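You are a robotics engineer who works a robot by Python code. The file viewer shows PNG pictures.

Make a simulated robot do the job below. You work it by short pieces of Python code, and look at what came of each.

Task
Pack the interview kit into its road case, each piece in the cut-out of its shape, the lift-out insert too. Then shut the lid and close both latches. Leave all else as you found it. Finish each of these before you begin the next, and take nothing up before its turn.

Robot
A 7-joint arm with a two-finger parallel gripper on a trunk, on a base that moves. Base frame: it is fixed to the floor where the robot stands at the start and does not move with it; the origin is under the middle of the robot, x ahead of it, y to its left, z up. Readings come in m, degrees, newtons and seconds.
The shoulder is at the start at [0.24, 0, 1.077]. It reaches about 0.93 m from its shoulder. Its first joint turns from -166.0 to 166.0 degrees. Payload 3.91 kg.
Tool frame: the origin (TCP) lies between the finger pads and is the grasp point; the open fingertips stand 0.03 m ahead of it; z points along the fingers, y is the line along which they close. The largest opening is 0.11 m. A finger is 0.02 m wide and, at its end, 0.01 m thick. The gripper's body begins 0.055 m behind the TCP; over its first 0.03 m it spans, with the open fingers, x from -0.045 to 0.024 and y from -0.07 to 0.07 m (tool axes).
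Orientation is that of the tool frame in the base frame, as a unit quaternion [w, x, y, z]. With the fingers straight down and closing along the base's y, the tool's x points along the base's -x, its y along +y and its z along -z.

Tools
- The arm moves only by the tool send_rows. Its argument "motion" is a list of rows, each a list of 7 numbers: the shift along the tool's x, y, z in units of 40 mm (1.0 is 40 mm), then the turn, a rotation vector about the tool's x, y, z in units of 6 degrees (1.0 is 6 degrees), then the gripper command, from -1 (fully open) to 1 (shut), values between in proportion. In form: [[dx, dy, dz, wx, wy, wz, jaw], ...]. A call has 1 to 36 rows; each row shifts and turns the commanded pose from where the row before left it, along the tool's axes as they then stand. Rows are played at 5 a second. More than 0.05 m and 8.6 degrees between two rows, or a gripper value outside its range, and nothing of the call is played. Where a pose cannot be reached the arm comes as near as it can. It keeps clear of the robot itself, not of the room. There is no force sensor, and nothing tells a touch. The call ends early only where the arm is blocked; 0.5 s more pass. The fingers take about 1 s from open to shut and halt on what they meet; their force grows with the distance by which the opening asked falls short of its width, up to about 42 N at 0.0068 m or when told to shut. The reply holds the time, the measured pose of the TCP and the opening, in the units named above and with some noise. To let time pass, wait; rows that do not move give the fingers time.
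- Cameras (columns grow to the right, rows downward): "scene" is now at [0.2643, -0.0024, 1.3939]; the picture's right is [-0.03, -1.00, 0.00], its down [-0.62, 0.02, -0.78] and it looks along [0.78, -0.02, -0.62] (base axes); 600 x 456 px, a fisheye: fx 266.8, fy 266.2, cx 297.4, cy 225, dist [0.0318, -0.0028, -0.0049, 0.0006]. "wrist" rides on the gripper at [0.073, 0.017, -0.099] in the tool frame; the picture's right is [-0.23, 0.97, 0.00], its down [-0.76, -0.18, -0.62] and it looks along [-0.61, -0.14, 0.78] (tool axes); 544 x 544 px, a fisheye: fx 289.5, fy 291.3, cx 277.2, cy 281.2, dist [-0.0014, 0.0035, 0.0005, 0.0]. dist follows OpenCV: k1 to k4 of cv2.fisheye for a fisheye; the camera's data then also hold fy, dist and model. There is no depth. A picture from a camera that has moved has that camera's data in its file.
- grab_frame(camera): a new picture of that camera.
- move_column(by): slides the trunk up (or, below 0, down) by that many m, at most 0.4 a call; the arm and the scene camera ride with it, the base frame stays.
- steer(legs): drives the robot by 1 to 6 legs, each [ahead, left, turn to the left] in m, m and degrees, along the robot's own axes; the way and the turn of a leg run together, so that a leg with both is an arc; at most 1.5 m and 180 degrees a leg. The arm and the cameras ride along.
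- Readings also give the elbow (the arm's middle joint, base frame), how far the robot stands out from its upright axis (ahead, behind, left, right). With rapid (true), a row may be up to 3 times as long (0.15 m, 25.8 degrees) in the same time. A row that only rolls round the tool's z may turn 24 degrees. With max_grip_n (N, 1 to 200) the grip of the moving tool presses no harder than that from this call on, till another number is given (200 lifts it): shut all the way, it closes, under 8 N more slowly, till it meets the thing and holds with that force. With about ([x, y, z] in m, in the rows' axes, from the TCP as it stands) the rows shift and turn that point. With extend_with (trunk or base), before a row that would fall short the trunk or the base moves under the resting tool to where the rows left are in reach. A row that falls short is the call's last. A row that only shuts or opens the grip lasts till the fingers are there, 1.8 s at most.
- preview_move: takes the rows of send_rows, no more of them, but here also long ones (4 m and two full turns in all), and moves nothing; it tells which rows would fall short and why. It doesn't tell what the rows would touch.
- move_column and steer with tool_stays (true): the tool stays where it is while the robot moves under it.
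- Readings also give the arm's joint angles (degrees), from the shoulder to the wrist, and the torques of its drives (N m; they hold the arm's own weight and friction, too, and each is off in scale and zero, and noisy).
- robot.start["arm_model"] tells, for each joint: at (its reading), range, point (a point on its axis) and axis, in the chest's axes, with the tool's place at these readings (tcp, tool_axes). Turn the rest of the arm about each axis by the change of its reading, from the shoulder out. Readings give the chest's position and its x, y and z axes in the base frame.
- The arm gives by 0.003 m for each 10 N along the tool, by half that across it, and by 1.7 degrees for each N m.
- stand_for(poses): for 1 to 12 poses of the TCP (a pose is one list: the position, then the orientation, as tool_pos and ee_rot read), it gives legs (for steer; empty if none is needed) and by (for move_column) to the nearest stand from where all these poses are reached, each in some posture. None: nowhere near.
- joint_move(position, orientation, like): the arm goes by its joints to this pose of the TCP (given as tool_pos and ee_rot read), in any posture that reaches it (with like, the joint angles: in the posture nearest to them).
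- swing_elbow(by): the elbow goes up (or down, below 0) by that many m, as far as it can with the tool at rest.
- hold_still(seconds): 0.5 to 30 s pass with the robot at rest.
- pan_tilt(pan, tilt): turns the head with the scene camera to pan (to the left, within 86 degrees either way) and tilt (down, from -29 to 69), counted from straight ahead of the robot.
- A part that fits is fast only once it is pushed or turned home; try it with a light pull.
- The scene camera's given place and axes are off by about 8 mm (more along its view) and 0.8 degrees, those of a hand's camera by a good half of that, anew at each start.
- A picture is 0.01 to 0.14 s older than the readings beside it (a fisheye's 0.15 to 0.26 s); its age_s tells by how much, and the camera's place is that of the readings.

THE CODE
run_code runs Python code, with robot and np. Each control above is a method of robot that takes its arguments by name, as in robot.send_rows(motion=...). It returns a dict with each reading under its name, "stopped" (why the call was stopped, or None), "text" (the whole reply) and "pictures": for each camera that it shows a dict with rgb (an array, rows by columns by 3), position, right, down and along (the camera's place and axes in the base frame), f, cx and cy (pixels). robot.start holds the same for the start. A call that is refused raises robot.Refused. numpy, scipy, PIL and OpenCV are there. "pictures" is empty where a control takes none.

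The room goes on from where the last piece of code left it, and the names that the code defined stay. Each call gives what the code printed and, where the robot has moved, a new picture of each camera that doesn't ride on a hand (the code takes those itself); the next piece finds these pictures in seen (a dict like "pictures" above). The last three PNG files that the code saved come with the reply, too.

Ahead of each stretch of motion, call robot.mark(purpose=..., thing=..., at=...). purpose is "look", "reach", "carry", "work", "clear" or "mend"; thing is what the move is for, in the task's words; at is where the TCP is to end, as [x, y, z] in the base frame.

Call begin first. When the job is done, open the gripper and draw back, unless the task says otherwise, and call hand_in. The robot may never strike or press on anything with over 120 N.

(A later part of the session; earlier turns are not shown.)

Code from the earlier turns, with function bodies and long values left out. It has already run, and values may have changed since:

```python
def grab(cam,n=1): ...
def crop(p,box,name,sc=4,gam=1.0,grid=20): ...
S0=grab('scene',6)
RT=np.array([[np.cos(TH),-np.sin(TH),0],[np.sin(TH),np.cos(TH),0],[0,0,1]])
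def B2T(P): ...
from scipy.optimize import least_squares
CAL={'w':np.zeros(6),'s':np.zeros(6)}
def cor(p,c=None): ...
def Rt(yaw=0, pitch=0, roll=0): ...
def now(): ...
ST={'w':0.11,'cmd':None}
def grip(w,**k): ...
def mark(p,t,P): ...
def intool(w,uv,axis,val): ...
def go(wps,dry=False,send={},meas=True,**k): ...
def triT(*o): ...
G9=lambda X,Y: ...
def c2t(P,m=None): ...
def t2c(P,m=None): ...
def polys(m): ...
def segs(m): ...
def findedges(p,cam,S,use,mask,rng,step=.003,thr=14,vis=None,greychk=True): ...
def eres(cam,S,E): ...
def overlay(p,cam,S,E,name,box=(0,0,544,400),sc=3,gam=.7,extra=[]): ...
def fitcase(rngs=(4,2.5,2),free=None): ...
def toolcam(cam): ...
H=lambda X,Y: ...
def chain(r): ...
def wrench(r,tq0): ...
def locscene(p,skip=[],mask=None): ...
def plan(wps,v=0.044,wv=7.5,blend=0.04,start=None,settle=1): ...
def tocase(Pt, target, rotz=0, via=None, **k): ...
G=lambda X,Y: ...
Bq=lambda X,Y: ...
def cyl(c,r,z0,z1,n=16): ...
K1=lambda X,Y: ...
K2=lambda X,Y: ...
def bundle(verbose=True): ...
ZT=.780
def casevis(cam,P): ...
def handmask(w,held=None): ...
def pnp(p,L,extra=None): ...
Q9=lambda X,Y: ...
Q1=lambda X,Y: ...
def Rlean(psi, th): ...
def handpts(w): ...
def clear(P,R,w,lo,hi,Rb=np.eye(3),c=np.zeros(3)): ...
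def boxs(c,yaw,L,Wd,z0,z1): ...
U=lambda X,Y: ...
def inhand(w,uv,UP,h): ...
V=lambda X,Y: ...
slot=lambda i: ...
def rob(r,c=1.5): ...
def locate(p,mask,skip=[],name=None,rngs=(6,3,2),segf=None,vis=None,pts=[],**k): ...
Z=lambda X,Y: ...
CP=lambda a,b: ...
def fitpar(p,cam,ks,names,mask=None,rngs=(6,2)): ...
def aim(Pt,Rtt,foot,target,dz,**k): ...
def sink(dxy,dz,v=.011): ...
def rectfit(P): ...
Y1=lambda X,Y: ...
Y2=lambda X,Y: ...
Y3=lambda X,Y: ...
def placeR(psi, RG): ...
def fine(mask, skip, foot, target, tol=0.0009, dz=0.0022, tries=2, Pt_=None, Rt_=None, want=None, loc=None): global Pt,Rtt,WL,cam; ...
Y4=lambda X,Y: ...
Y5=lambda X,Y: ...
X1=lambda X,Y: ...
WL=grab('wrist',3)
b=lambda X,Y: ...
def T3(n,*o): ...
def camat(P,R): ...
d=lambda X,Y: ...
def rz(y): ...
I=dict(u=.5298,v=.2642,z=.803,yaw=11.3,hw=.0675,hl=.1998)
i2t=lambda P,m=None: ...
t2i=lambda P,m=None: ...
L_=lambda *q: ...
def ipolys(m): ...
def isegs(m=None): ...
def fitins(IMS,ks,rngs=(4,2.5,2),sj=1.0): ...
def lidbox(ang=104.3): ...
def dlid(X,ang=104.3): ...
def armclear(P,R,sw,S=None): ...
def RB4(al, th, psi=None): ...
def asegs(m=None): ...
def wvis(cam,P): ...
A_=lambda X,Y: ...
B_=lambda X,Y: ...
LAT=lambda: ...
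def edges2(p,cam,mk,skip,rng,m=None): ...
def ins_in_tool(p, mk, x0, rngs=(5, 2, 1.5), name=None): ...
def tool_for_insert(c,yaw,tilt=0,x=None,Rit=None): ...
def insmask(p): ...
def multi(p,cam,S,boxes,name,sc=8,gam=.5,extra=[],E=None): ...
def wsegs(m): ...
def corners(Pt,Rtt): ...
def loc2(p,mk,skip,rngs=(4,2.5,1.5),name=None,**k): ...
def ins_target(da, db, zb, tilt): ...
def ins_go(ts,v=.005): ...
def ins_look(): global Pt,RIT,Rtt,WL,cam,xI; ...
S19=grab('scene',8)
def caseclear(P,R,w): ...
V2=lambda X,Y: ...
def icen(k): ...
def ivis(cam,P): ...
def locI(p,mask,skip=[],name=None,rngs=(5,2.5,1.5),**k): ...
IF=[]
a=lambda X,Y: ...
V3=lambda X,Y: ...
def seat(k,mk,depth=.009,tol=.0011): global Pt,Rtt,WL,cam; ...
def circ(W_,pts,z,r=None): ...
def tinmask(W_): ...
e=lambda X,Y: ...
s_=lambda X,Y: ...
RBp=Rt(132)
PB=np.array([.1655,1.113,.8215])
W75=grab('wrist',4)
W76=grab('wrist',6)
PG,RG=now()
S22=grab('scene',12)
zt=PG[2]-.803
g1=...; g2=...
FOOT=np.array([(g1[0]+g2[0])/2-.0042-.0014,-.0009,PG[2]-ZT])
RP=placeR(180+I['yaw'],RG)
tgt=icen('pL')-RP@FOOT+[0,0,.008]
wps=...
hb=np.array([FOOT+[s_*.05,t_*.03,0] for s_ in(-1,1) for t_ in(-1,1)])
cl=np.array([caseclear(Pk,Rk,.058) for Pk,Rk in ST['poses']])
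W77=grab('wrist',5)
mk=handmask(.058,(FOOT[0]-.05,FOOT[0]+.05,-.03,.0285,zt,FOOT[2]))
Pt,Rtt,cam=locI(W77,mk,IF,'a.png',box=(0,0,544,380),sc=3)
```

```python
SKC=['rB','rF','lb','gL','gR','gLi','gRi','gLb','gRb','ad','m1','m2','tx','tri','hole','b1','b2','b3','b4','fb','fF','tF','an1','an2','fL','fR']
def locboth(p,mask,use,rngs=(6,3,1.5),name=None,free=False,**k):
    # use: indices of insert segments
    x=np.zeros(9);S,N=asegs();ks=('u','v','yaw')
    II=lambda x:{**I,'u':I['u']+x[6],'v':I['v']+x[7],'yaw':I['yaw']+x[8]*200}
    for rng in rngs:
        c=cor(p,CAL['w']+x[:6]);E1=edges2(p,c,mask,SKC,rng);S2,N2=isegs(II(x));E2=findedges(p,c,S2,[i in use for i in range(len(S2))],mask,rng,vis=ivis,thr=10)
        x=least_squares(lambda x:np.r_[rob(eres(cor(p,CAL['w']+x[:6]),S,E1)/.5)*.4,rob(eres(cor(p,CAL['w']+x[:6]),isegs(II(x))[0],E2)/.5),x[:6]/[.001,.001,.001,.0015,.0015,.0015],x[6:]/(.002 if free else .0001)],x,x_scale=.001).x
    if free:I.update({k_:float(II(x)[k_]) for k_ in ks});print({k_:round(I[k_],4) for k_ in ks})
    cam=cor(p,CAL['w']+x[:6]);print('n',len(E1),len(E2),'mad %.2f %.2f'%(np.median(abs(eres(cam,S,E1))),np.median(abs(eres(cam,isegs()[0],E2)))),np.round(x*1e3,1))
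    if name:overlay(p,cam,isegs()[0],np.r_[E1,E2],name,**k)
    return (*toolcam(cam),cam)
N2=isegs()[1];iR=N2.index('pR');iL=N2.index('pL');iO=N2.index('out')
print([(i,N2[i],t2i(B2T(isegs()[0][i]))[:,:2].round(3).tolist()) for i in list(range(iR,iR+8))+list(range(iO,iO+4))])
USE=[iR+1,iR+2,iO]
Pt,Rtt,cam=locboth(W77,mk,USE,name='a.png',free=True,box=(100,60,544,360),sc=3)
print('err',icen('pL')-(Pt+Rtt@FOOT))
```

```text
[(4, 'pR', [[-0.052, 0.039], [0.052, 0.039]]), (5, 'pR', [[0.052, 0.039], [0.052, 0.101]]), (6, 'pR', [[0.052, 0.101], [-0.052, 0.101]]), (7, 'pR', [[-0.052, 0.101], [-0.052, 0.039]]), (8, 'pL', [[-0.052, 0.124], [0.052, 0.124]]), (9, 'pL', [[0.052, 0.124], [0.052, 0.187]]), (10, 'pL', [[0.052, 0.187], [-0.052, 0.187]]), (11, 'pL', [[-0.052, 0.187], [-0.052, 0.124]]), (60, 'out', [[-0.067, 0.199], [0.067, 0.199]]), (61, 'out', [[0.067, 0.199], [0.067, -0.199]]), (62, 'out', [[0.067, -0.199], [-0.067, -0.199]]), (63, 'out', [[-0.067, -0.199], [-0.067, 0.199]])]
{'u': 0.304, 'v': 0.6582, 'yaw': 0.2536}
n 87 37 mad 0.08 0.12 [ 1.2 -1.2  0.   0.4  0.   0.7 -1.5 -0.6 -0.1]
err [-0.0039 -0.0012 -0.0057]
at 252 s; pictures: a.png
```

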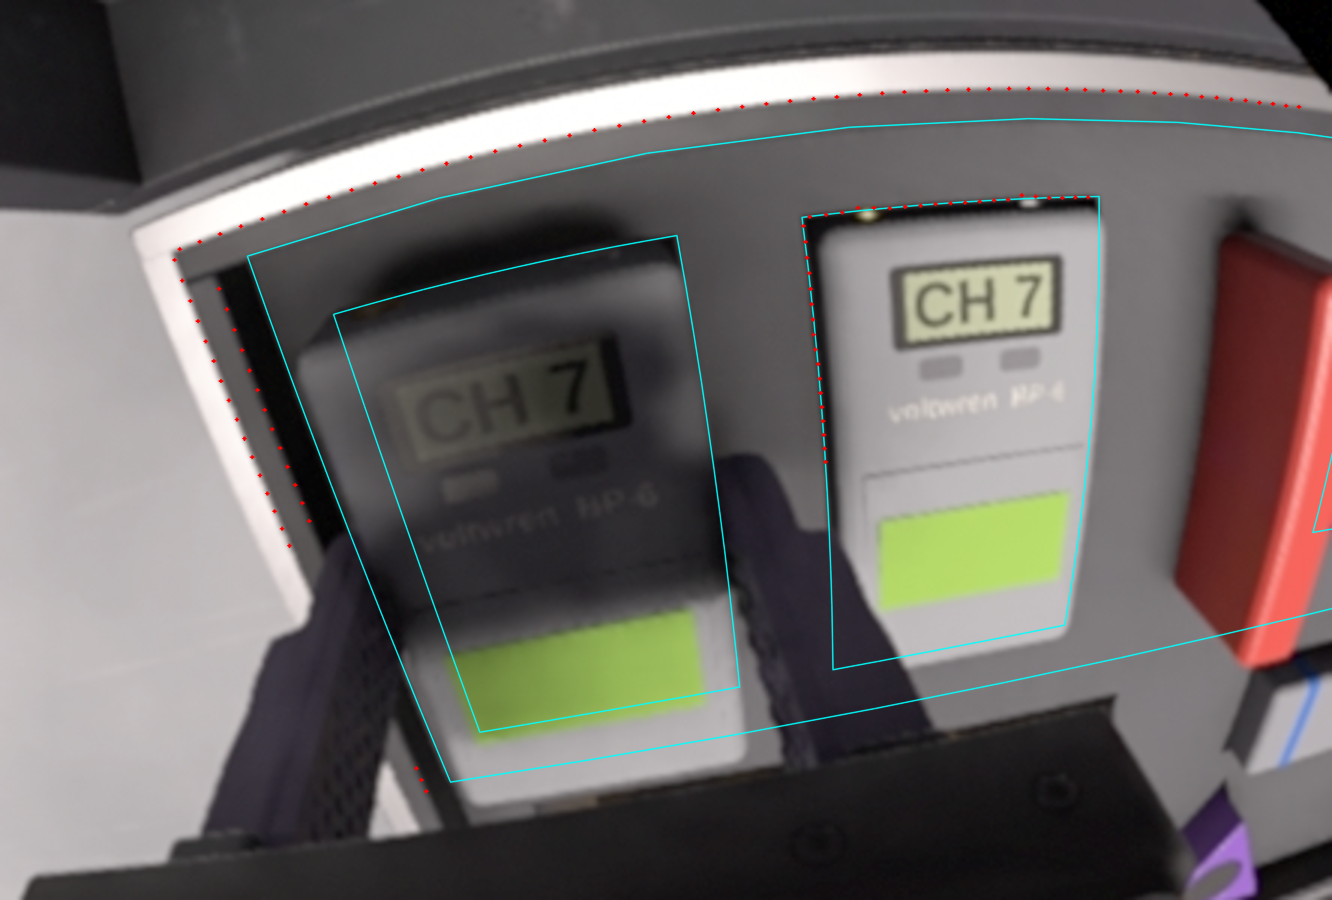

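```python
LB=lambda p,m_,s_=None:locboth(p,m_,USE,rngs=(4,2,1.5))
err=fine(mk,IF,FOOT,t2c(icen('pL')),tol=.0011,dz=.003,want=RP,loc=LB)
overlay(WL,cam,isegs()[0],None,'b.png',box=(180,110,370,340),sc=5,gam=.5)
assert np.abs(err[:2]).max()<.0016
sink(err[:2],-err[2]+.008,v=.005)
WL=grab('wrist',4);Pt,Rtt,cam=LB(WL,mk);print('foot',np.round((Pt+Rtt@FOOT-icen('pL'))*1e3,1))
overlay(WL,cam,isegs()[0],None,'a.png',box=(160,110,370,340),sc=5,gam=.5)
```

```text
move mm [-3.7 -1.2 -2.7] deg [ 0.04  0.21 -0.32]
t 252.1 stop None T [0.3053 0.8148 0.9173] w 0.0582 err mm [ 0.5  0.2 -0.1] deg [-0.18  0.23 -0.19]
  q [-77.7, 101.1, 91.8, 104.1, 79.5, 85.7, -26.2] tq [1.23, 20.04, -12.87, -1.24, 0.05, -0.02, -0.12] elb [-0.035   0.9435  1.1452] chest z 1.0765
n 85 43 mad 0.08 0.12 [ 1.4 -1.  -0.7  0.9  1.1 -0.7 -0.   0.1 -0. ]
left mm [-0.6  0.3 -3.6]
t 253.2 stop None T [0.304  0.8156 0.9063] w 0.0582 err mm [-0.6  0.5  0.6] deg [-0.02 -0.08 -0.16]
  q [-77.8, 100.4, 92.7, 104.5, 80.4, 85.0, -26.3] tq [1.97, 19.4, -12.04, -1.28, 0.24, -0.2, -0.13] elb [-0.0297  0.9434  1.1384] chest z 1.0766
n 79 43 mad 0.06 0.12 [ 1.9 -0.2 -0.5  0.5  1.5 -1.  -0.   0.1 -0. ]
foot [-1.5  0.1 -7. ]
at 253 s; pictures: scene, b.png, a.png
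```

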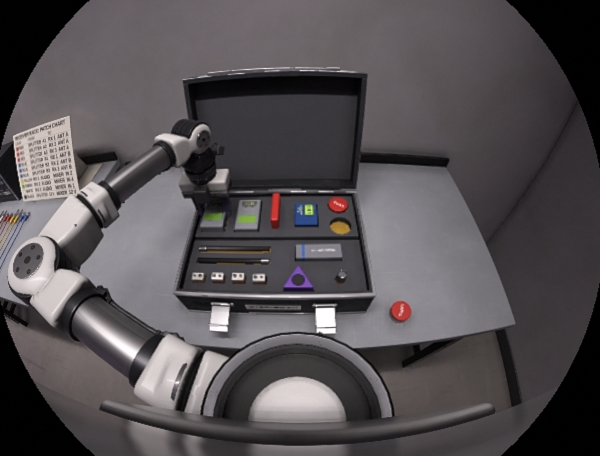

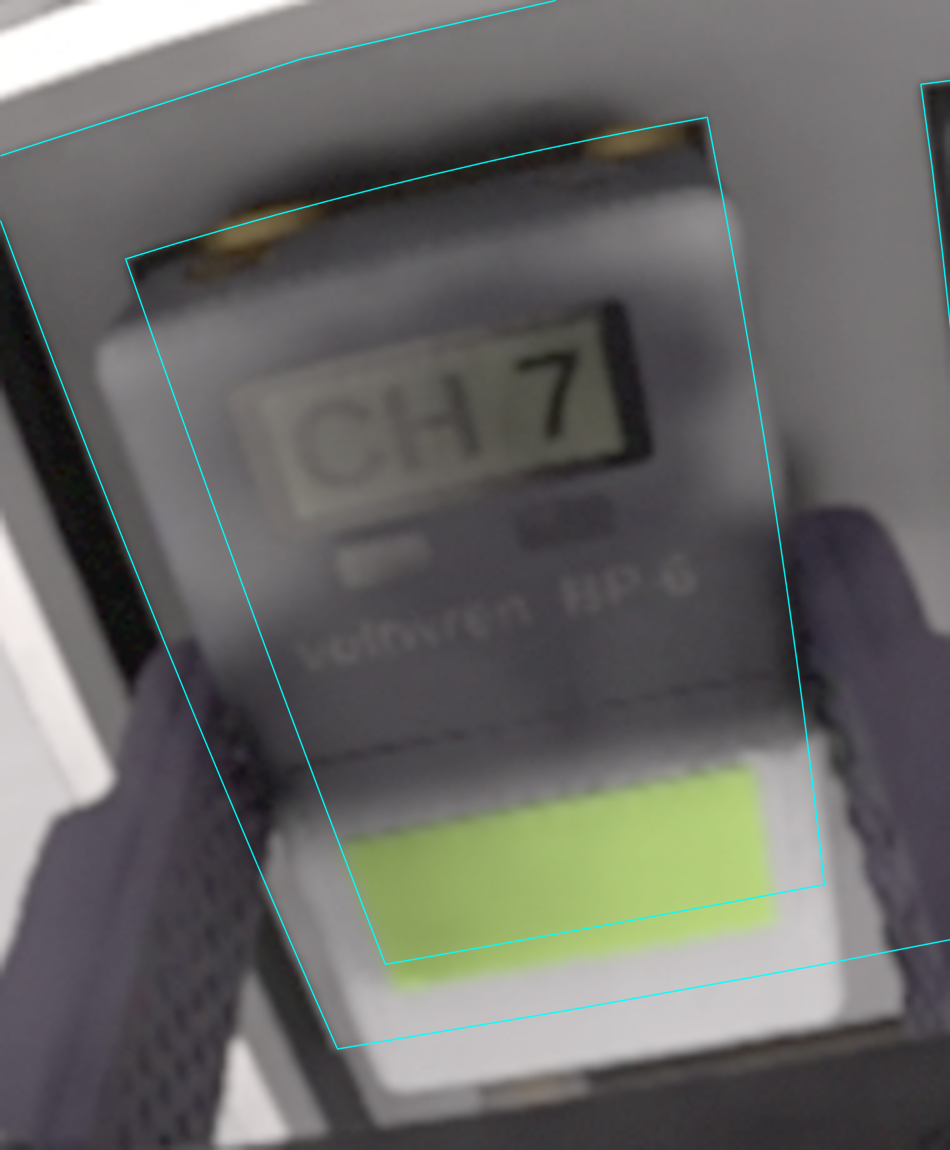

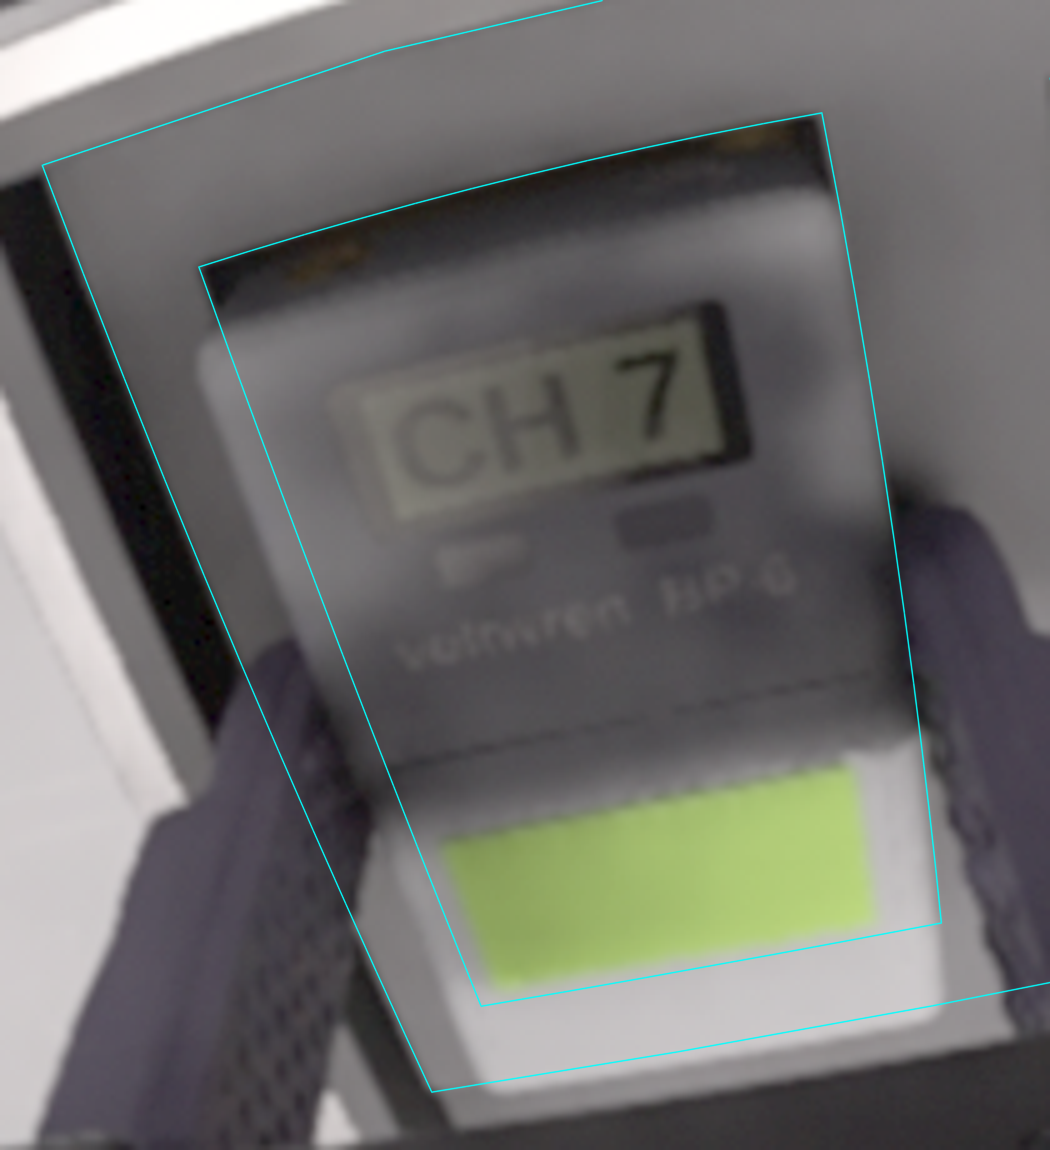

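```python
P,R=now()
RTn=Rt(146);PB=np.array([.0745,.364,.8215])
wps=[(P+[0,0,.03],R,.0645),(np.array([.27,.78,.962]),R,.07),(np.array([.16,.50,.958]),Rt(155),.07),(PB+[.006,.012,.10],RTn,.07),(PB+[0,0,.025],RTn,.07),(PB,RTn,.07)]
go(wps,dry=True,blend=.035)
cl=np.array([caseclear(Pk,Rk,.07) for Pk,Rk in ST['poses']]);print(np.round(cl,3).T)
mark('clear','bodypack transmitter',P+[0,0,.04])
grip(.0645);IF.append('pL')
mark('reach','lapel tin',PB)
go(wps,blend=.035)
W78=grab('wrist',4);crop(W78,(140,90,420,350),'a.png',4,.7)
```

```text
18 every row is in reach
[[0.015 0.037 0.045 0.045 0.044 0.044 0.043 0.043 0.042 0.036 0.026 0.016 0.022 0.031 0.021 0.016 0.016]
 [0.022 0.049 0.07  0.085 0.101 0.117 0.133 0.15  0.167 0.186 0.212 0.244 0.268 0.269 0.268 0.265 0.265]]
t 254.0 stop None T [0.3043 0.8157 0.9062] w 0.0639 err mm [-0.4  0.6  0.5] deg [-0.03 -0.08 -0.16]
  q [-77.8, 100.3, 92.8, 104.4, 80.4, 84.9, -26.3] tq [1.74, 19.91, -11.97, -0.44, 0.15, -0.12, -0.15] elb [-0.0297  0.9434  1.1384] chest z 1.0766
t 257.8 stop None T [0.0764 0.3634 0.8206] w 0.0702 err mm [ 1.9 -0.6 -0.9] deg [0.15 0.21 0.24]
  q [-18.1, 101.8, 104.8, 136.7, 92.2, 71.5, -84.0] tq [1.39, 14.75, -9.76, 0.76, 0.26, -0.19, -0.18] elb [0.2025 0.6806 1.1432] chest z 1.078
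at 258 s; pictures: scene, a.png
```

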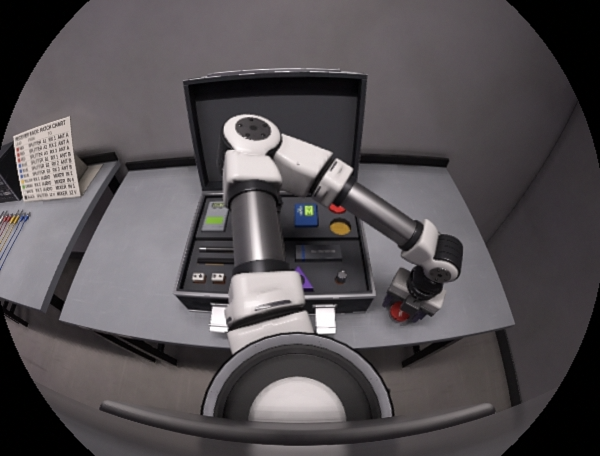

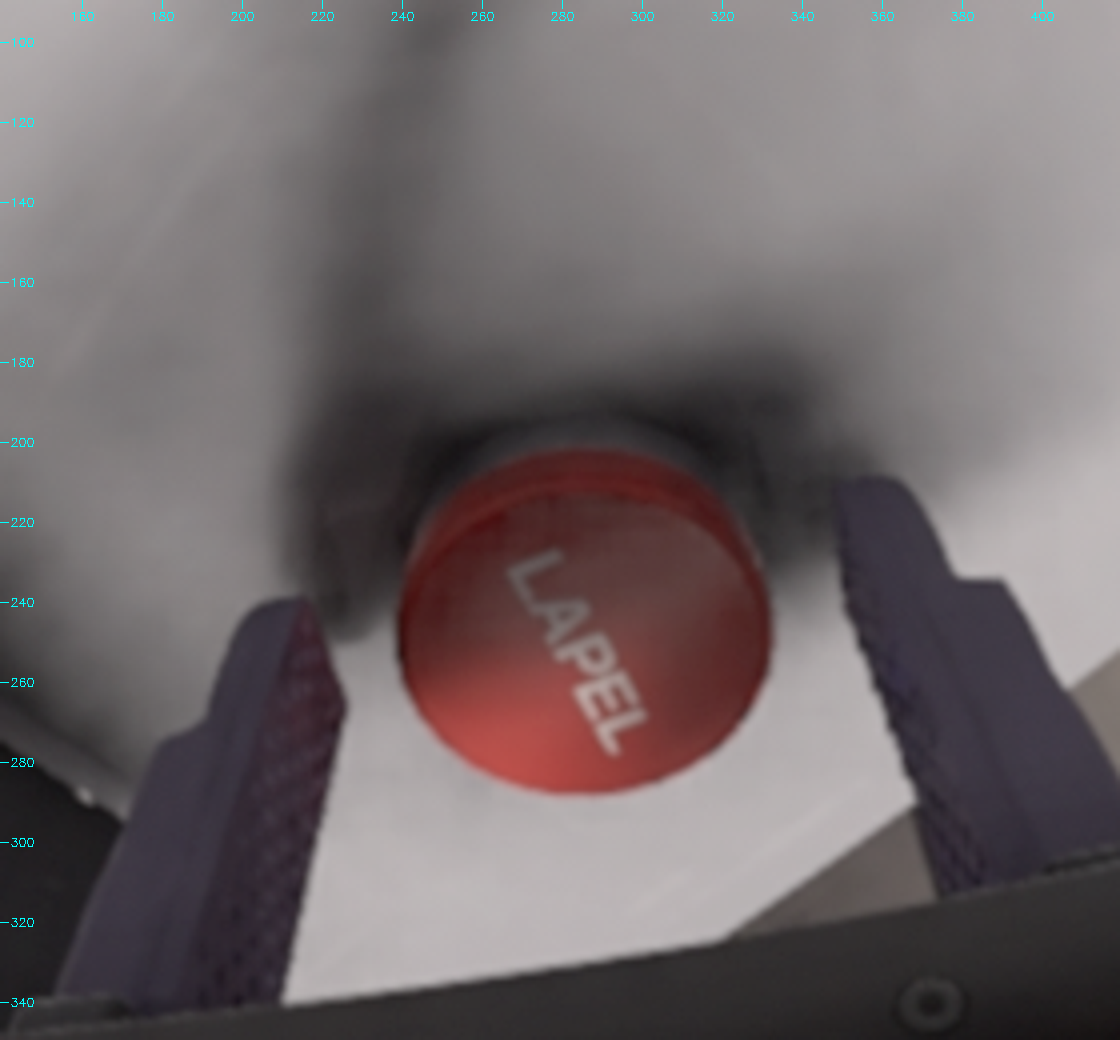

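```python
grip(0.0)
W79=grab('wrist',6);PG,RG=now();crop(W79,(200,150,360,310),'a.png',8,.5)
```

```text
t 258.9 stop None T [0.0764 0.3634 0.8206] w 0.0484 err mm [ 1.9 -0.6 -0.9] deg [0.13 0.2  0.25]
  q [-18.1, 101.8, 104.8, 136.7, 92.3, 71.5, -84.0] tq [1.27, 14.88, -9.62, 0.89, 0.15, -0.12, -0.14] elb [0.2025 0.6806 1.1432] chest z 1.078
at 259 s; pictures: scene, a.png
```

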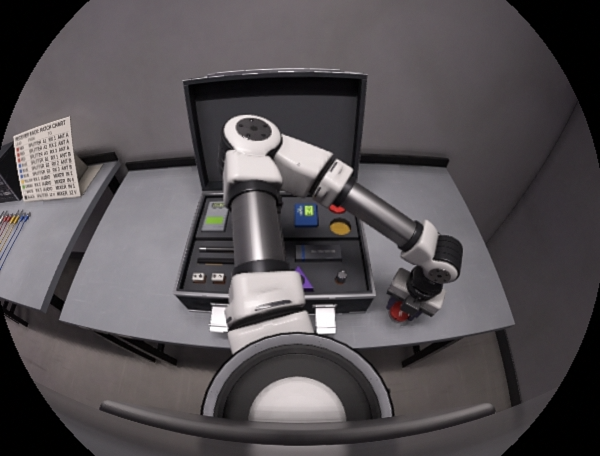

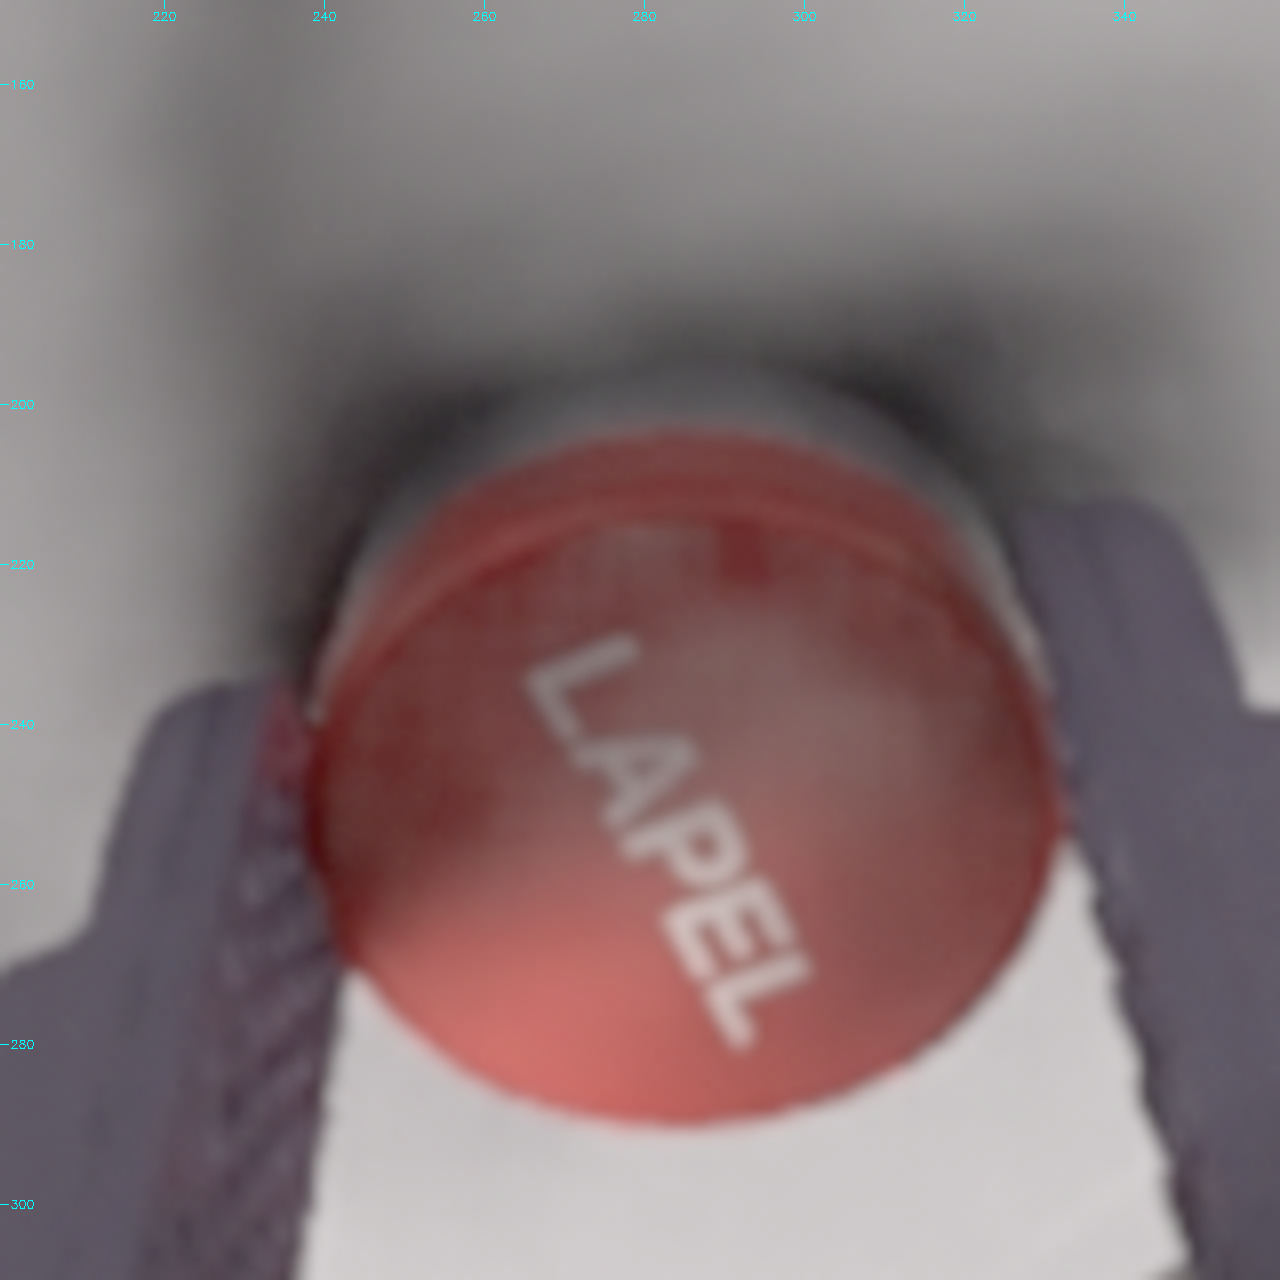

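```python
x1=circ(W79,[V2(*q) for q in [(690,480),(900,530),(480,535),(1062,810),(990,985),(680,1130),(420,1040),(303,810),(850,1093)]],PG[2]-.8035)
x2=circ(W79,[V2(*q) for q in [(700,362),(540,392),(860,402),(400,505),(970,485)]],PG[2]-ZT-.001,.0238)
FOOT=np.array([(x1[0]+x2[0])/2,-.0005,PG[2]-ZT]);zt=PG[2]-.8035;print(FOOT)
RP=placeR(146,RG)
tgt=icen('c1')-RP@FOOT+[0,0,.008];print(tgt)
wps=[(PG+[.002,-.003,.05],RG,0),(np.array([.13,.375,.955]),RP,0),(np.array([tgt[0]-.008,tgt[1]-.003,.955]),RP,0),(tgt+[0,0,.012],RP,0),(tgt,RP,0)]
go(wps,dry=True,blend=.03)
cl=np.array([caseclear(Pk,Rk,.049) for Pk,Rk in ST['poses']]);print(np.round(cl,3).T)
assert cl[:,1].min()>.015 and cl[:-3,0].min()>.012
mark('carry','lapel tin',tgt-[0,0,.017])
go(wps,blend=.03)
W80=grab('wrist',5)
mk=tinmask(W80)
ic1=N2.index('c1');irx=N2.index('rx')
USE=list(range(ic1,ic1+24))+[irx,iO+2]
SKC=[n for n in SKC if n not in('fR',)]
Pt,Rtt,cam=locboth(W80,mk,USE,name='a.png',free=True,box=(0,0,544,380),sc=3)
print('err',icen('c1')-(Pt+Rtt@FOOT))
crop(W80,(200,150,360,310),'b.png',6,.6)
```

```text
[-0.0021 -0.0007  0.0246] [ 0.1  0.4 -0.2 -0.1 -0.4  0.3 -0.  -0.1  0.1]
[-0.0028  0.0001] [-0.3 -0.  -0.2  0.3  0.4]
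[-0.0025 -0.0005  0.0406]
[0.2733 0.4973 0.9215]
12 every row is in reach
[[0.022 0.046 0.044 0.047 0.041 0.039 0.039 0.039 0.028 0.01  0.005]
 [0.266 0.262 0.249 0.233 0.205 0.17  0.132 0.095 0.072 0.063 0.062]]
t 261.7 stop None T [0.2748 0.4956 0.9216] w 0.0484 err mm [ 1.5 -1.8  0.1] deg [ 0.07 -0.52 -0.28]
  q [-44.9, 103.1, 90.2, 117.5, 78.7, 83.9, -38.0] tq [1.61, 17.24, -11.91, -0.8, 0.17, -0.09, -0.22] elb [0.1294 0.8271 1.1586] chest z 1.0771
{'u': 0.3039, 'v': 0.6619, 'yaw': 0.3248}
n 230 7 mad 0.15 0.04 [ 1.1 -0.3  0.8  0.4  1.1  0.3 -0.   3.6  0.4]
err [-0.0007  0.006  -0.0073]
at 262 s; pictures: scene, a.png, b.png
```

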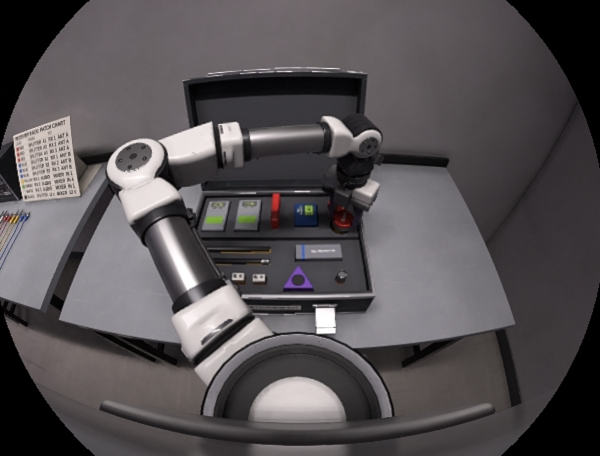

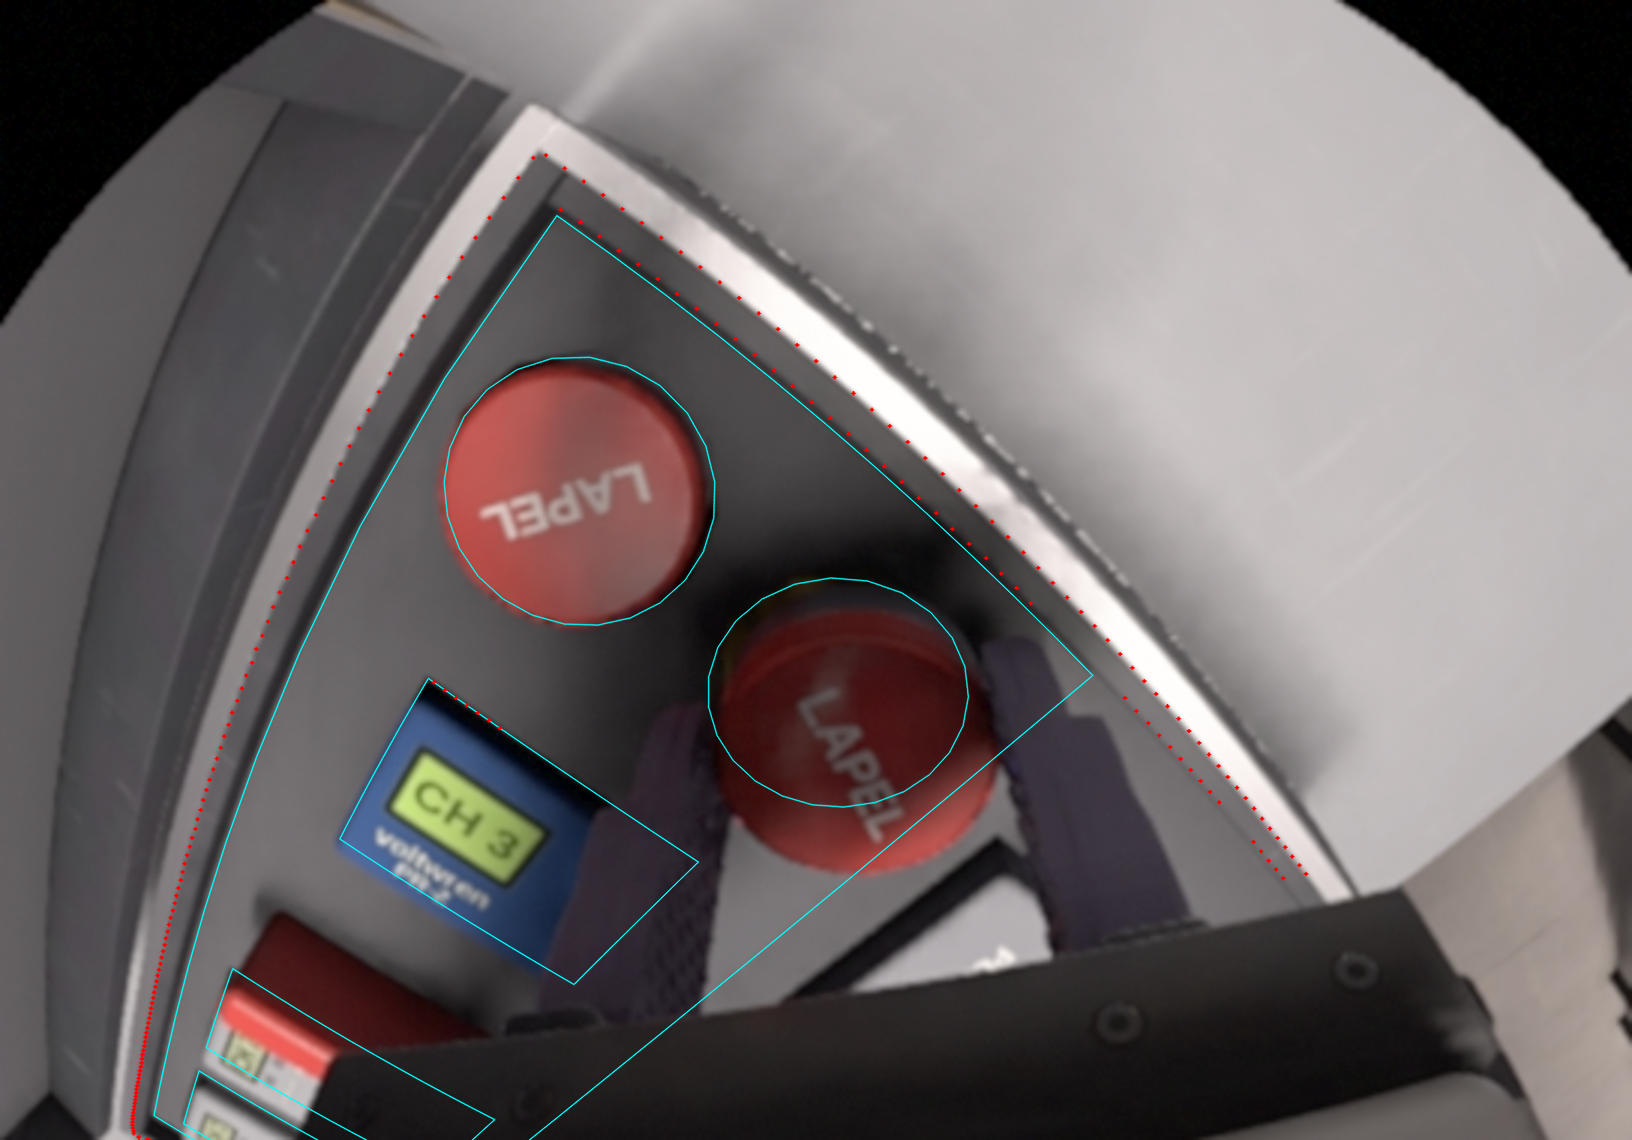

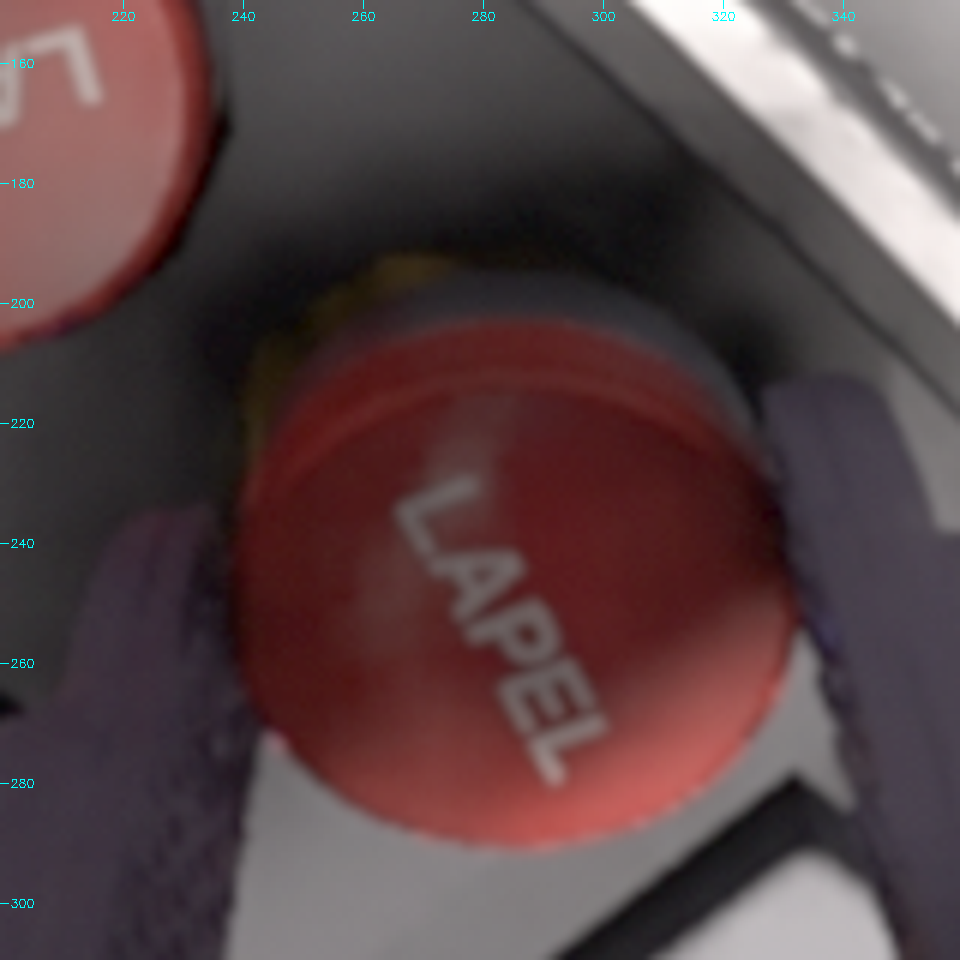

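```python
LB=lambda p,m_,s_=None:locboth(p,m_,USE,rngs=(4,2,1.5))
err=fine(mk,IF,FOOT,t2c(icen('c1')),tol=.0011,dz=.003,want=RP,loc=LB)
overlay(WL,cam,isegs()[0],None,'a.png',box=(190,140,360,310),sc=7,gam=.4)
crop(WL,(190,140,360,310),'b.png',7,.4)
```

```text
move mm [-0.3  6.  -4.3] deg [-0.01  0.49  0.25]
t 262.3 stop None T [0.274  0.5014 0.9175] w 0.0484 err mm [-0.5 -0.2  0.2] deg [-0.09  0.09  0.29]
  q [-45.7, 102.8, 90.6, 117.7, 78.7, 83.8, -37.7] tq [1.92, 16.87, -11.25, -1.4, 0.17, -0.13, -0.19] elb [0.1269 0.8302 1.1569] chest z 1.0771
n 243 6 mad 0.13 0.04 [ 0.6  0.7  0.1 -0.   0.6  0.4  0.  -0.  -0. ]
left mm [ 0.5 -0.4 -4.4]
at 262 s; pictures: scene, a.png, b.png
```

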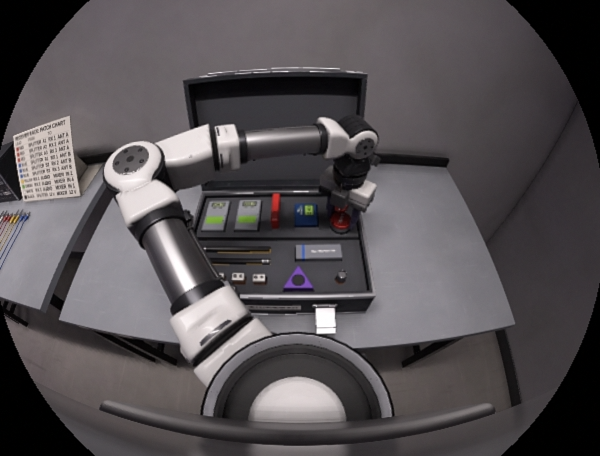

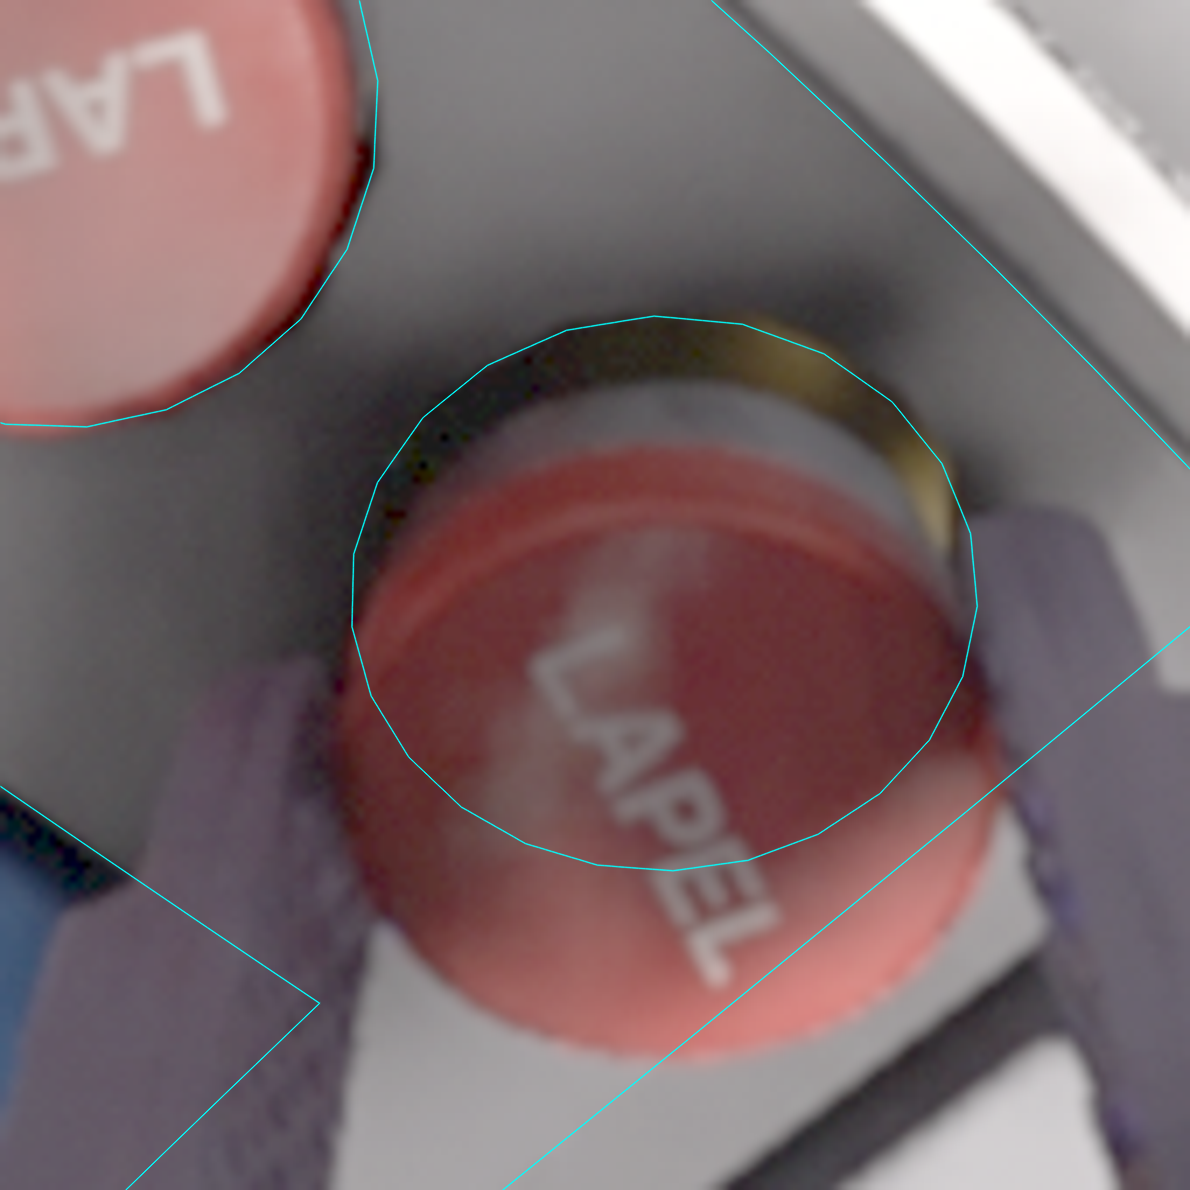

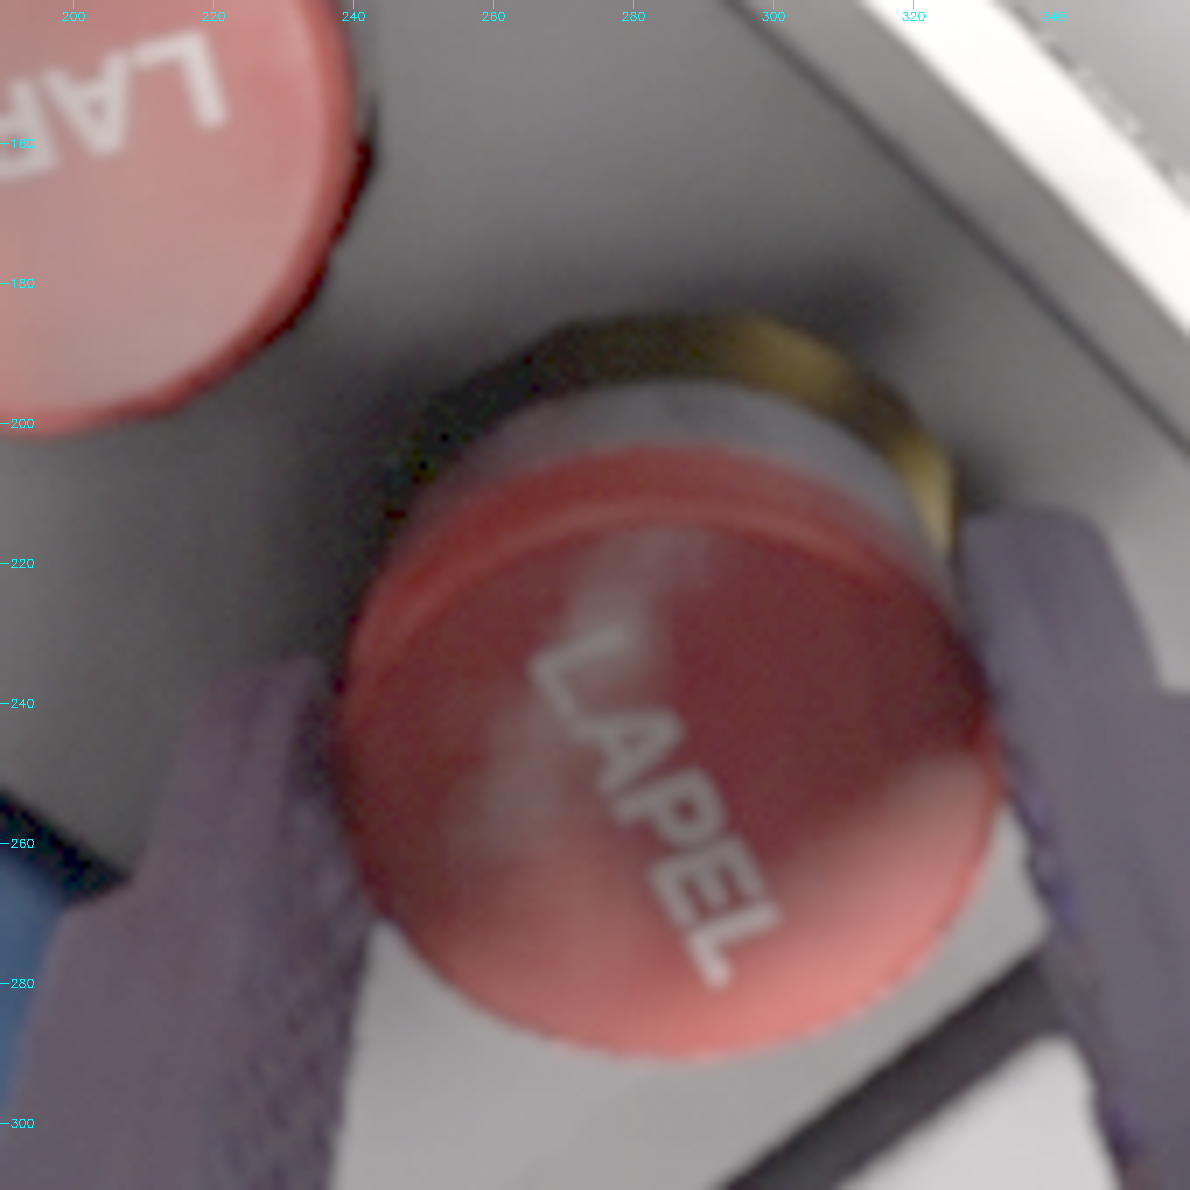

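```python
sink([.0004,-.001],.0044+.008,v=.005)
WL=grab('wrist',4);Pt,Rtt,cam=LB(WL,mk);print('foot',np.round((Pt+Rtt@FOOT-icen('c1'))*1e3,1))
overlay(WL,cam,isegs()[0],None,'a.png',box=(190,140,360,310),sc=6,gam=.4)
```

```text
t 263.4 stop None T [0.2729 0.5009 0.9052] w 0.0484 err mm [-1.5  0.5  0.1] deg [-0.04 -0.09 -0.04]
  q [-45.4, 102.0, 92.1, 117.9, 80.1, 82.9, -38.0] tq [1.67, 17.34, -11.65, -0.78, 0.23, -0.14, -0.18] elb [0.1291 0.8331 1.15  ] chest z 1.0771
n 233 8 mad 0.11 0.05 [ 0.2 -0.2 -0.7  0.2  0.2  0.1 -0.   0.   0. ]
foot [-0.3 -0.7 -7.9]
at 263 s; pictures: scene, a.png
```

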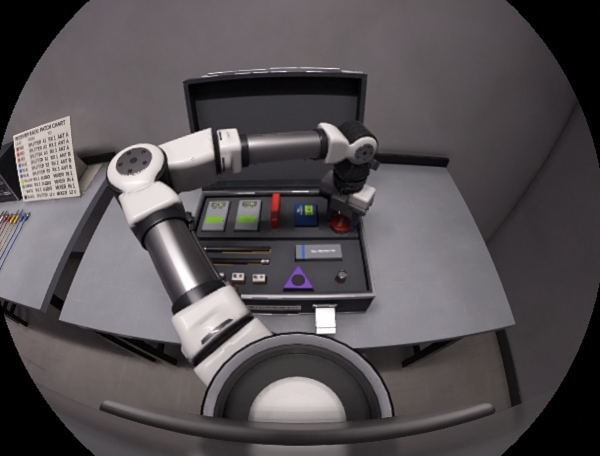

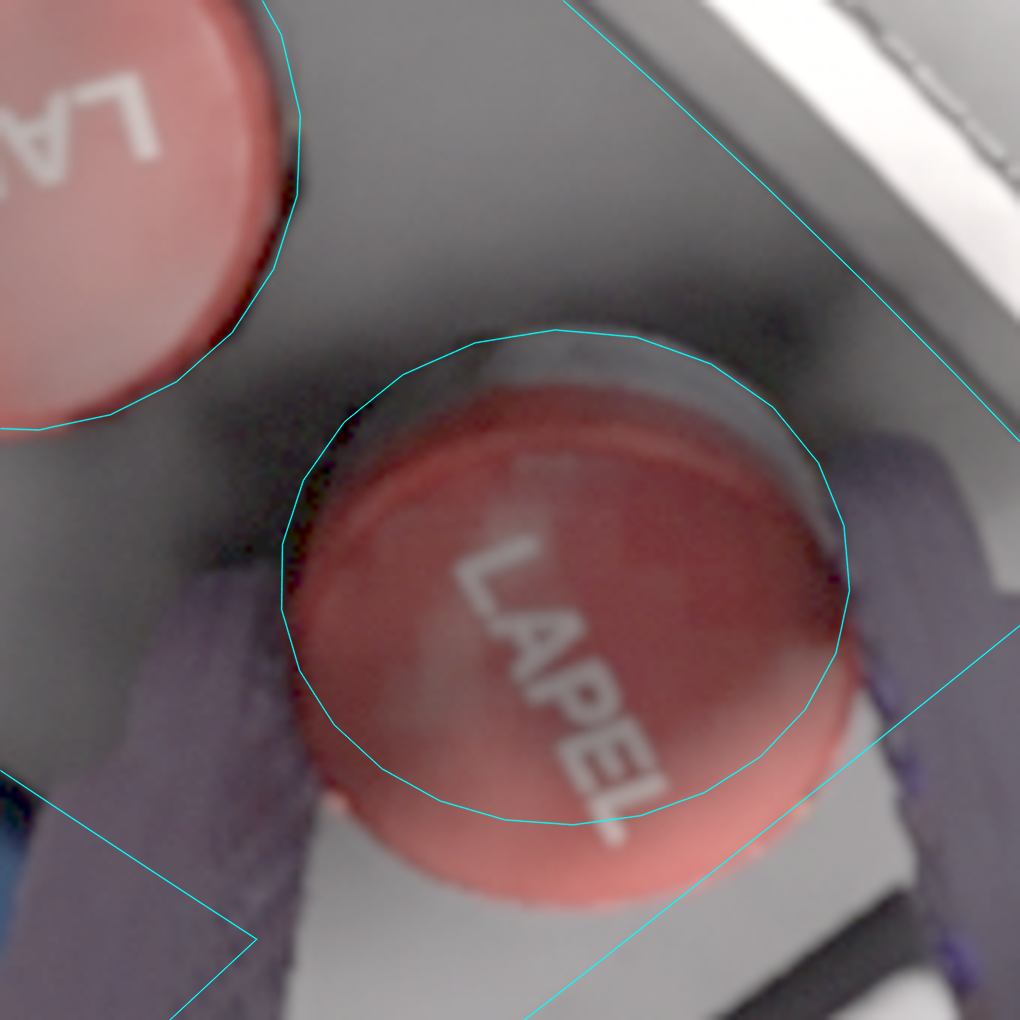

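```python
crop(S19,(195,60,255,110),'a.png',16,.6,grid=10)
crop(S22,(325,55,385,105),'b.png',16,.6,grid=10)
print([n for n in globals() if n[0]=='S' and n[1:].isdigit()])
for n in ['S0','S1','S3','S5','S9','S10','S19','S22']:
    c_=cor(globals()[n]);print(n,B2T(c_['position']),np.round(RT.T@c_['along'],2))
crop(S0,(0,0,600,456),'c.png',3,.7)
```

```text
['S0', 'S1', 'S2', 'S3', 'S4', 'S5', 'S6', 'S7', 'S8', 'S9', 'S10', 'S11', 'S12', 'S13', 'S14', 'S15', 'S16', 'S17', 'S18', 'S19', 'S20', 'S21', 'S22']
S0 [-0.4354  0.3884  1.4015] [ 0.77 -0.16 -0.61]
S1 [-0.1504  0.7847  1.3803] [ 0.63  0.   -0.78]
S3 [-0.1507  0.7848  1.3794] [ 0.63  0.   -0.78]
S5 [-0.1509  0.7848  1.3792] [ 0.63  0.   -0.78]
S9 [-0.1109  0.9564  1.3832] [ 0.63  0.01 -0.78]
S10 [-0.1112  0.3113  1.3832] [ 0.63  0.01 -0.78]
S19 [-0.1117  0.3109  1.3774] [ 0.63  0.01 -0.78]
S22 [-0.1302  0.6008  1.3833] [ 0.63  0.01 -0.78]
at 263 s; pictures: a.png, b.png, c.png
```

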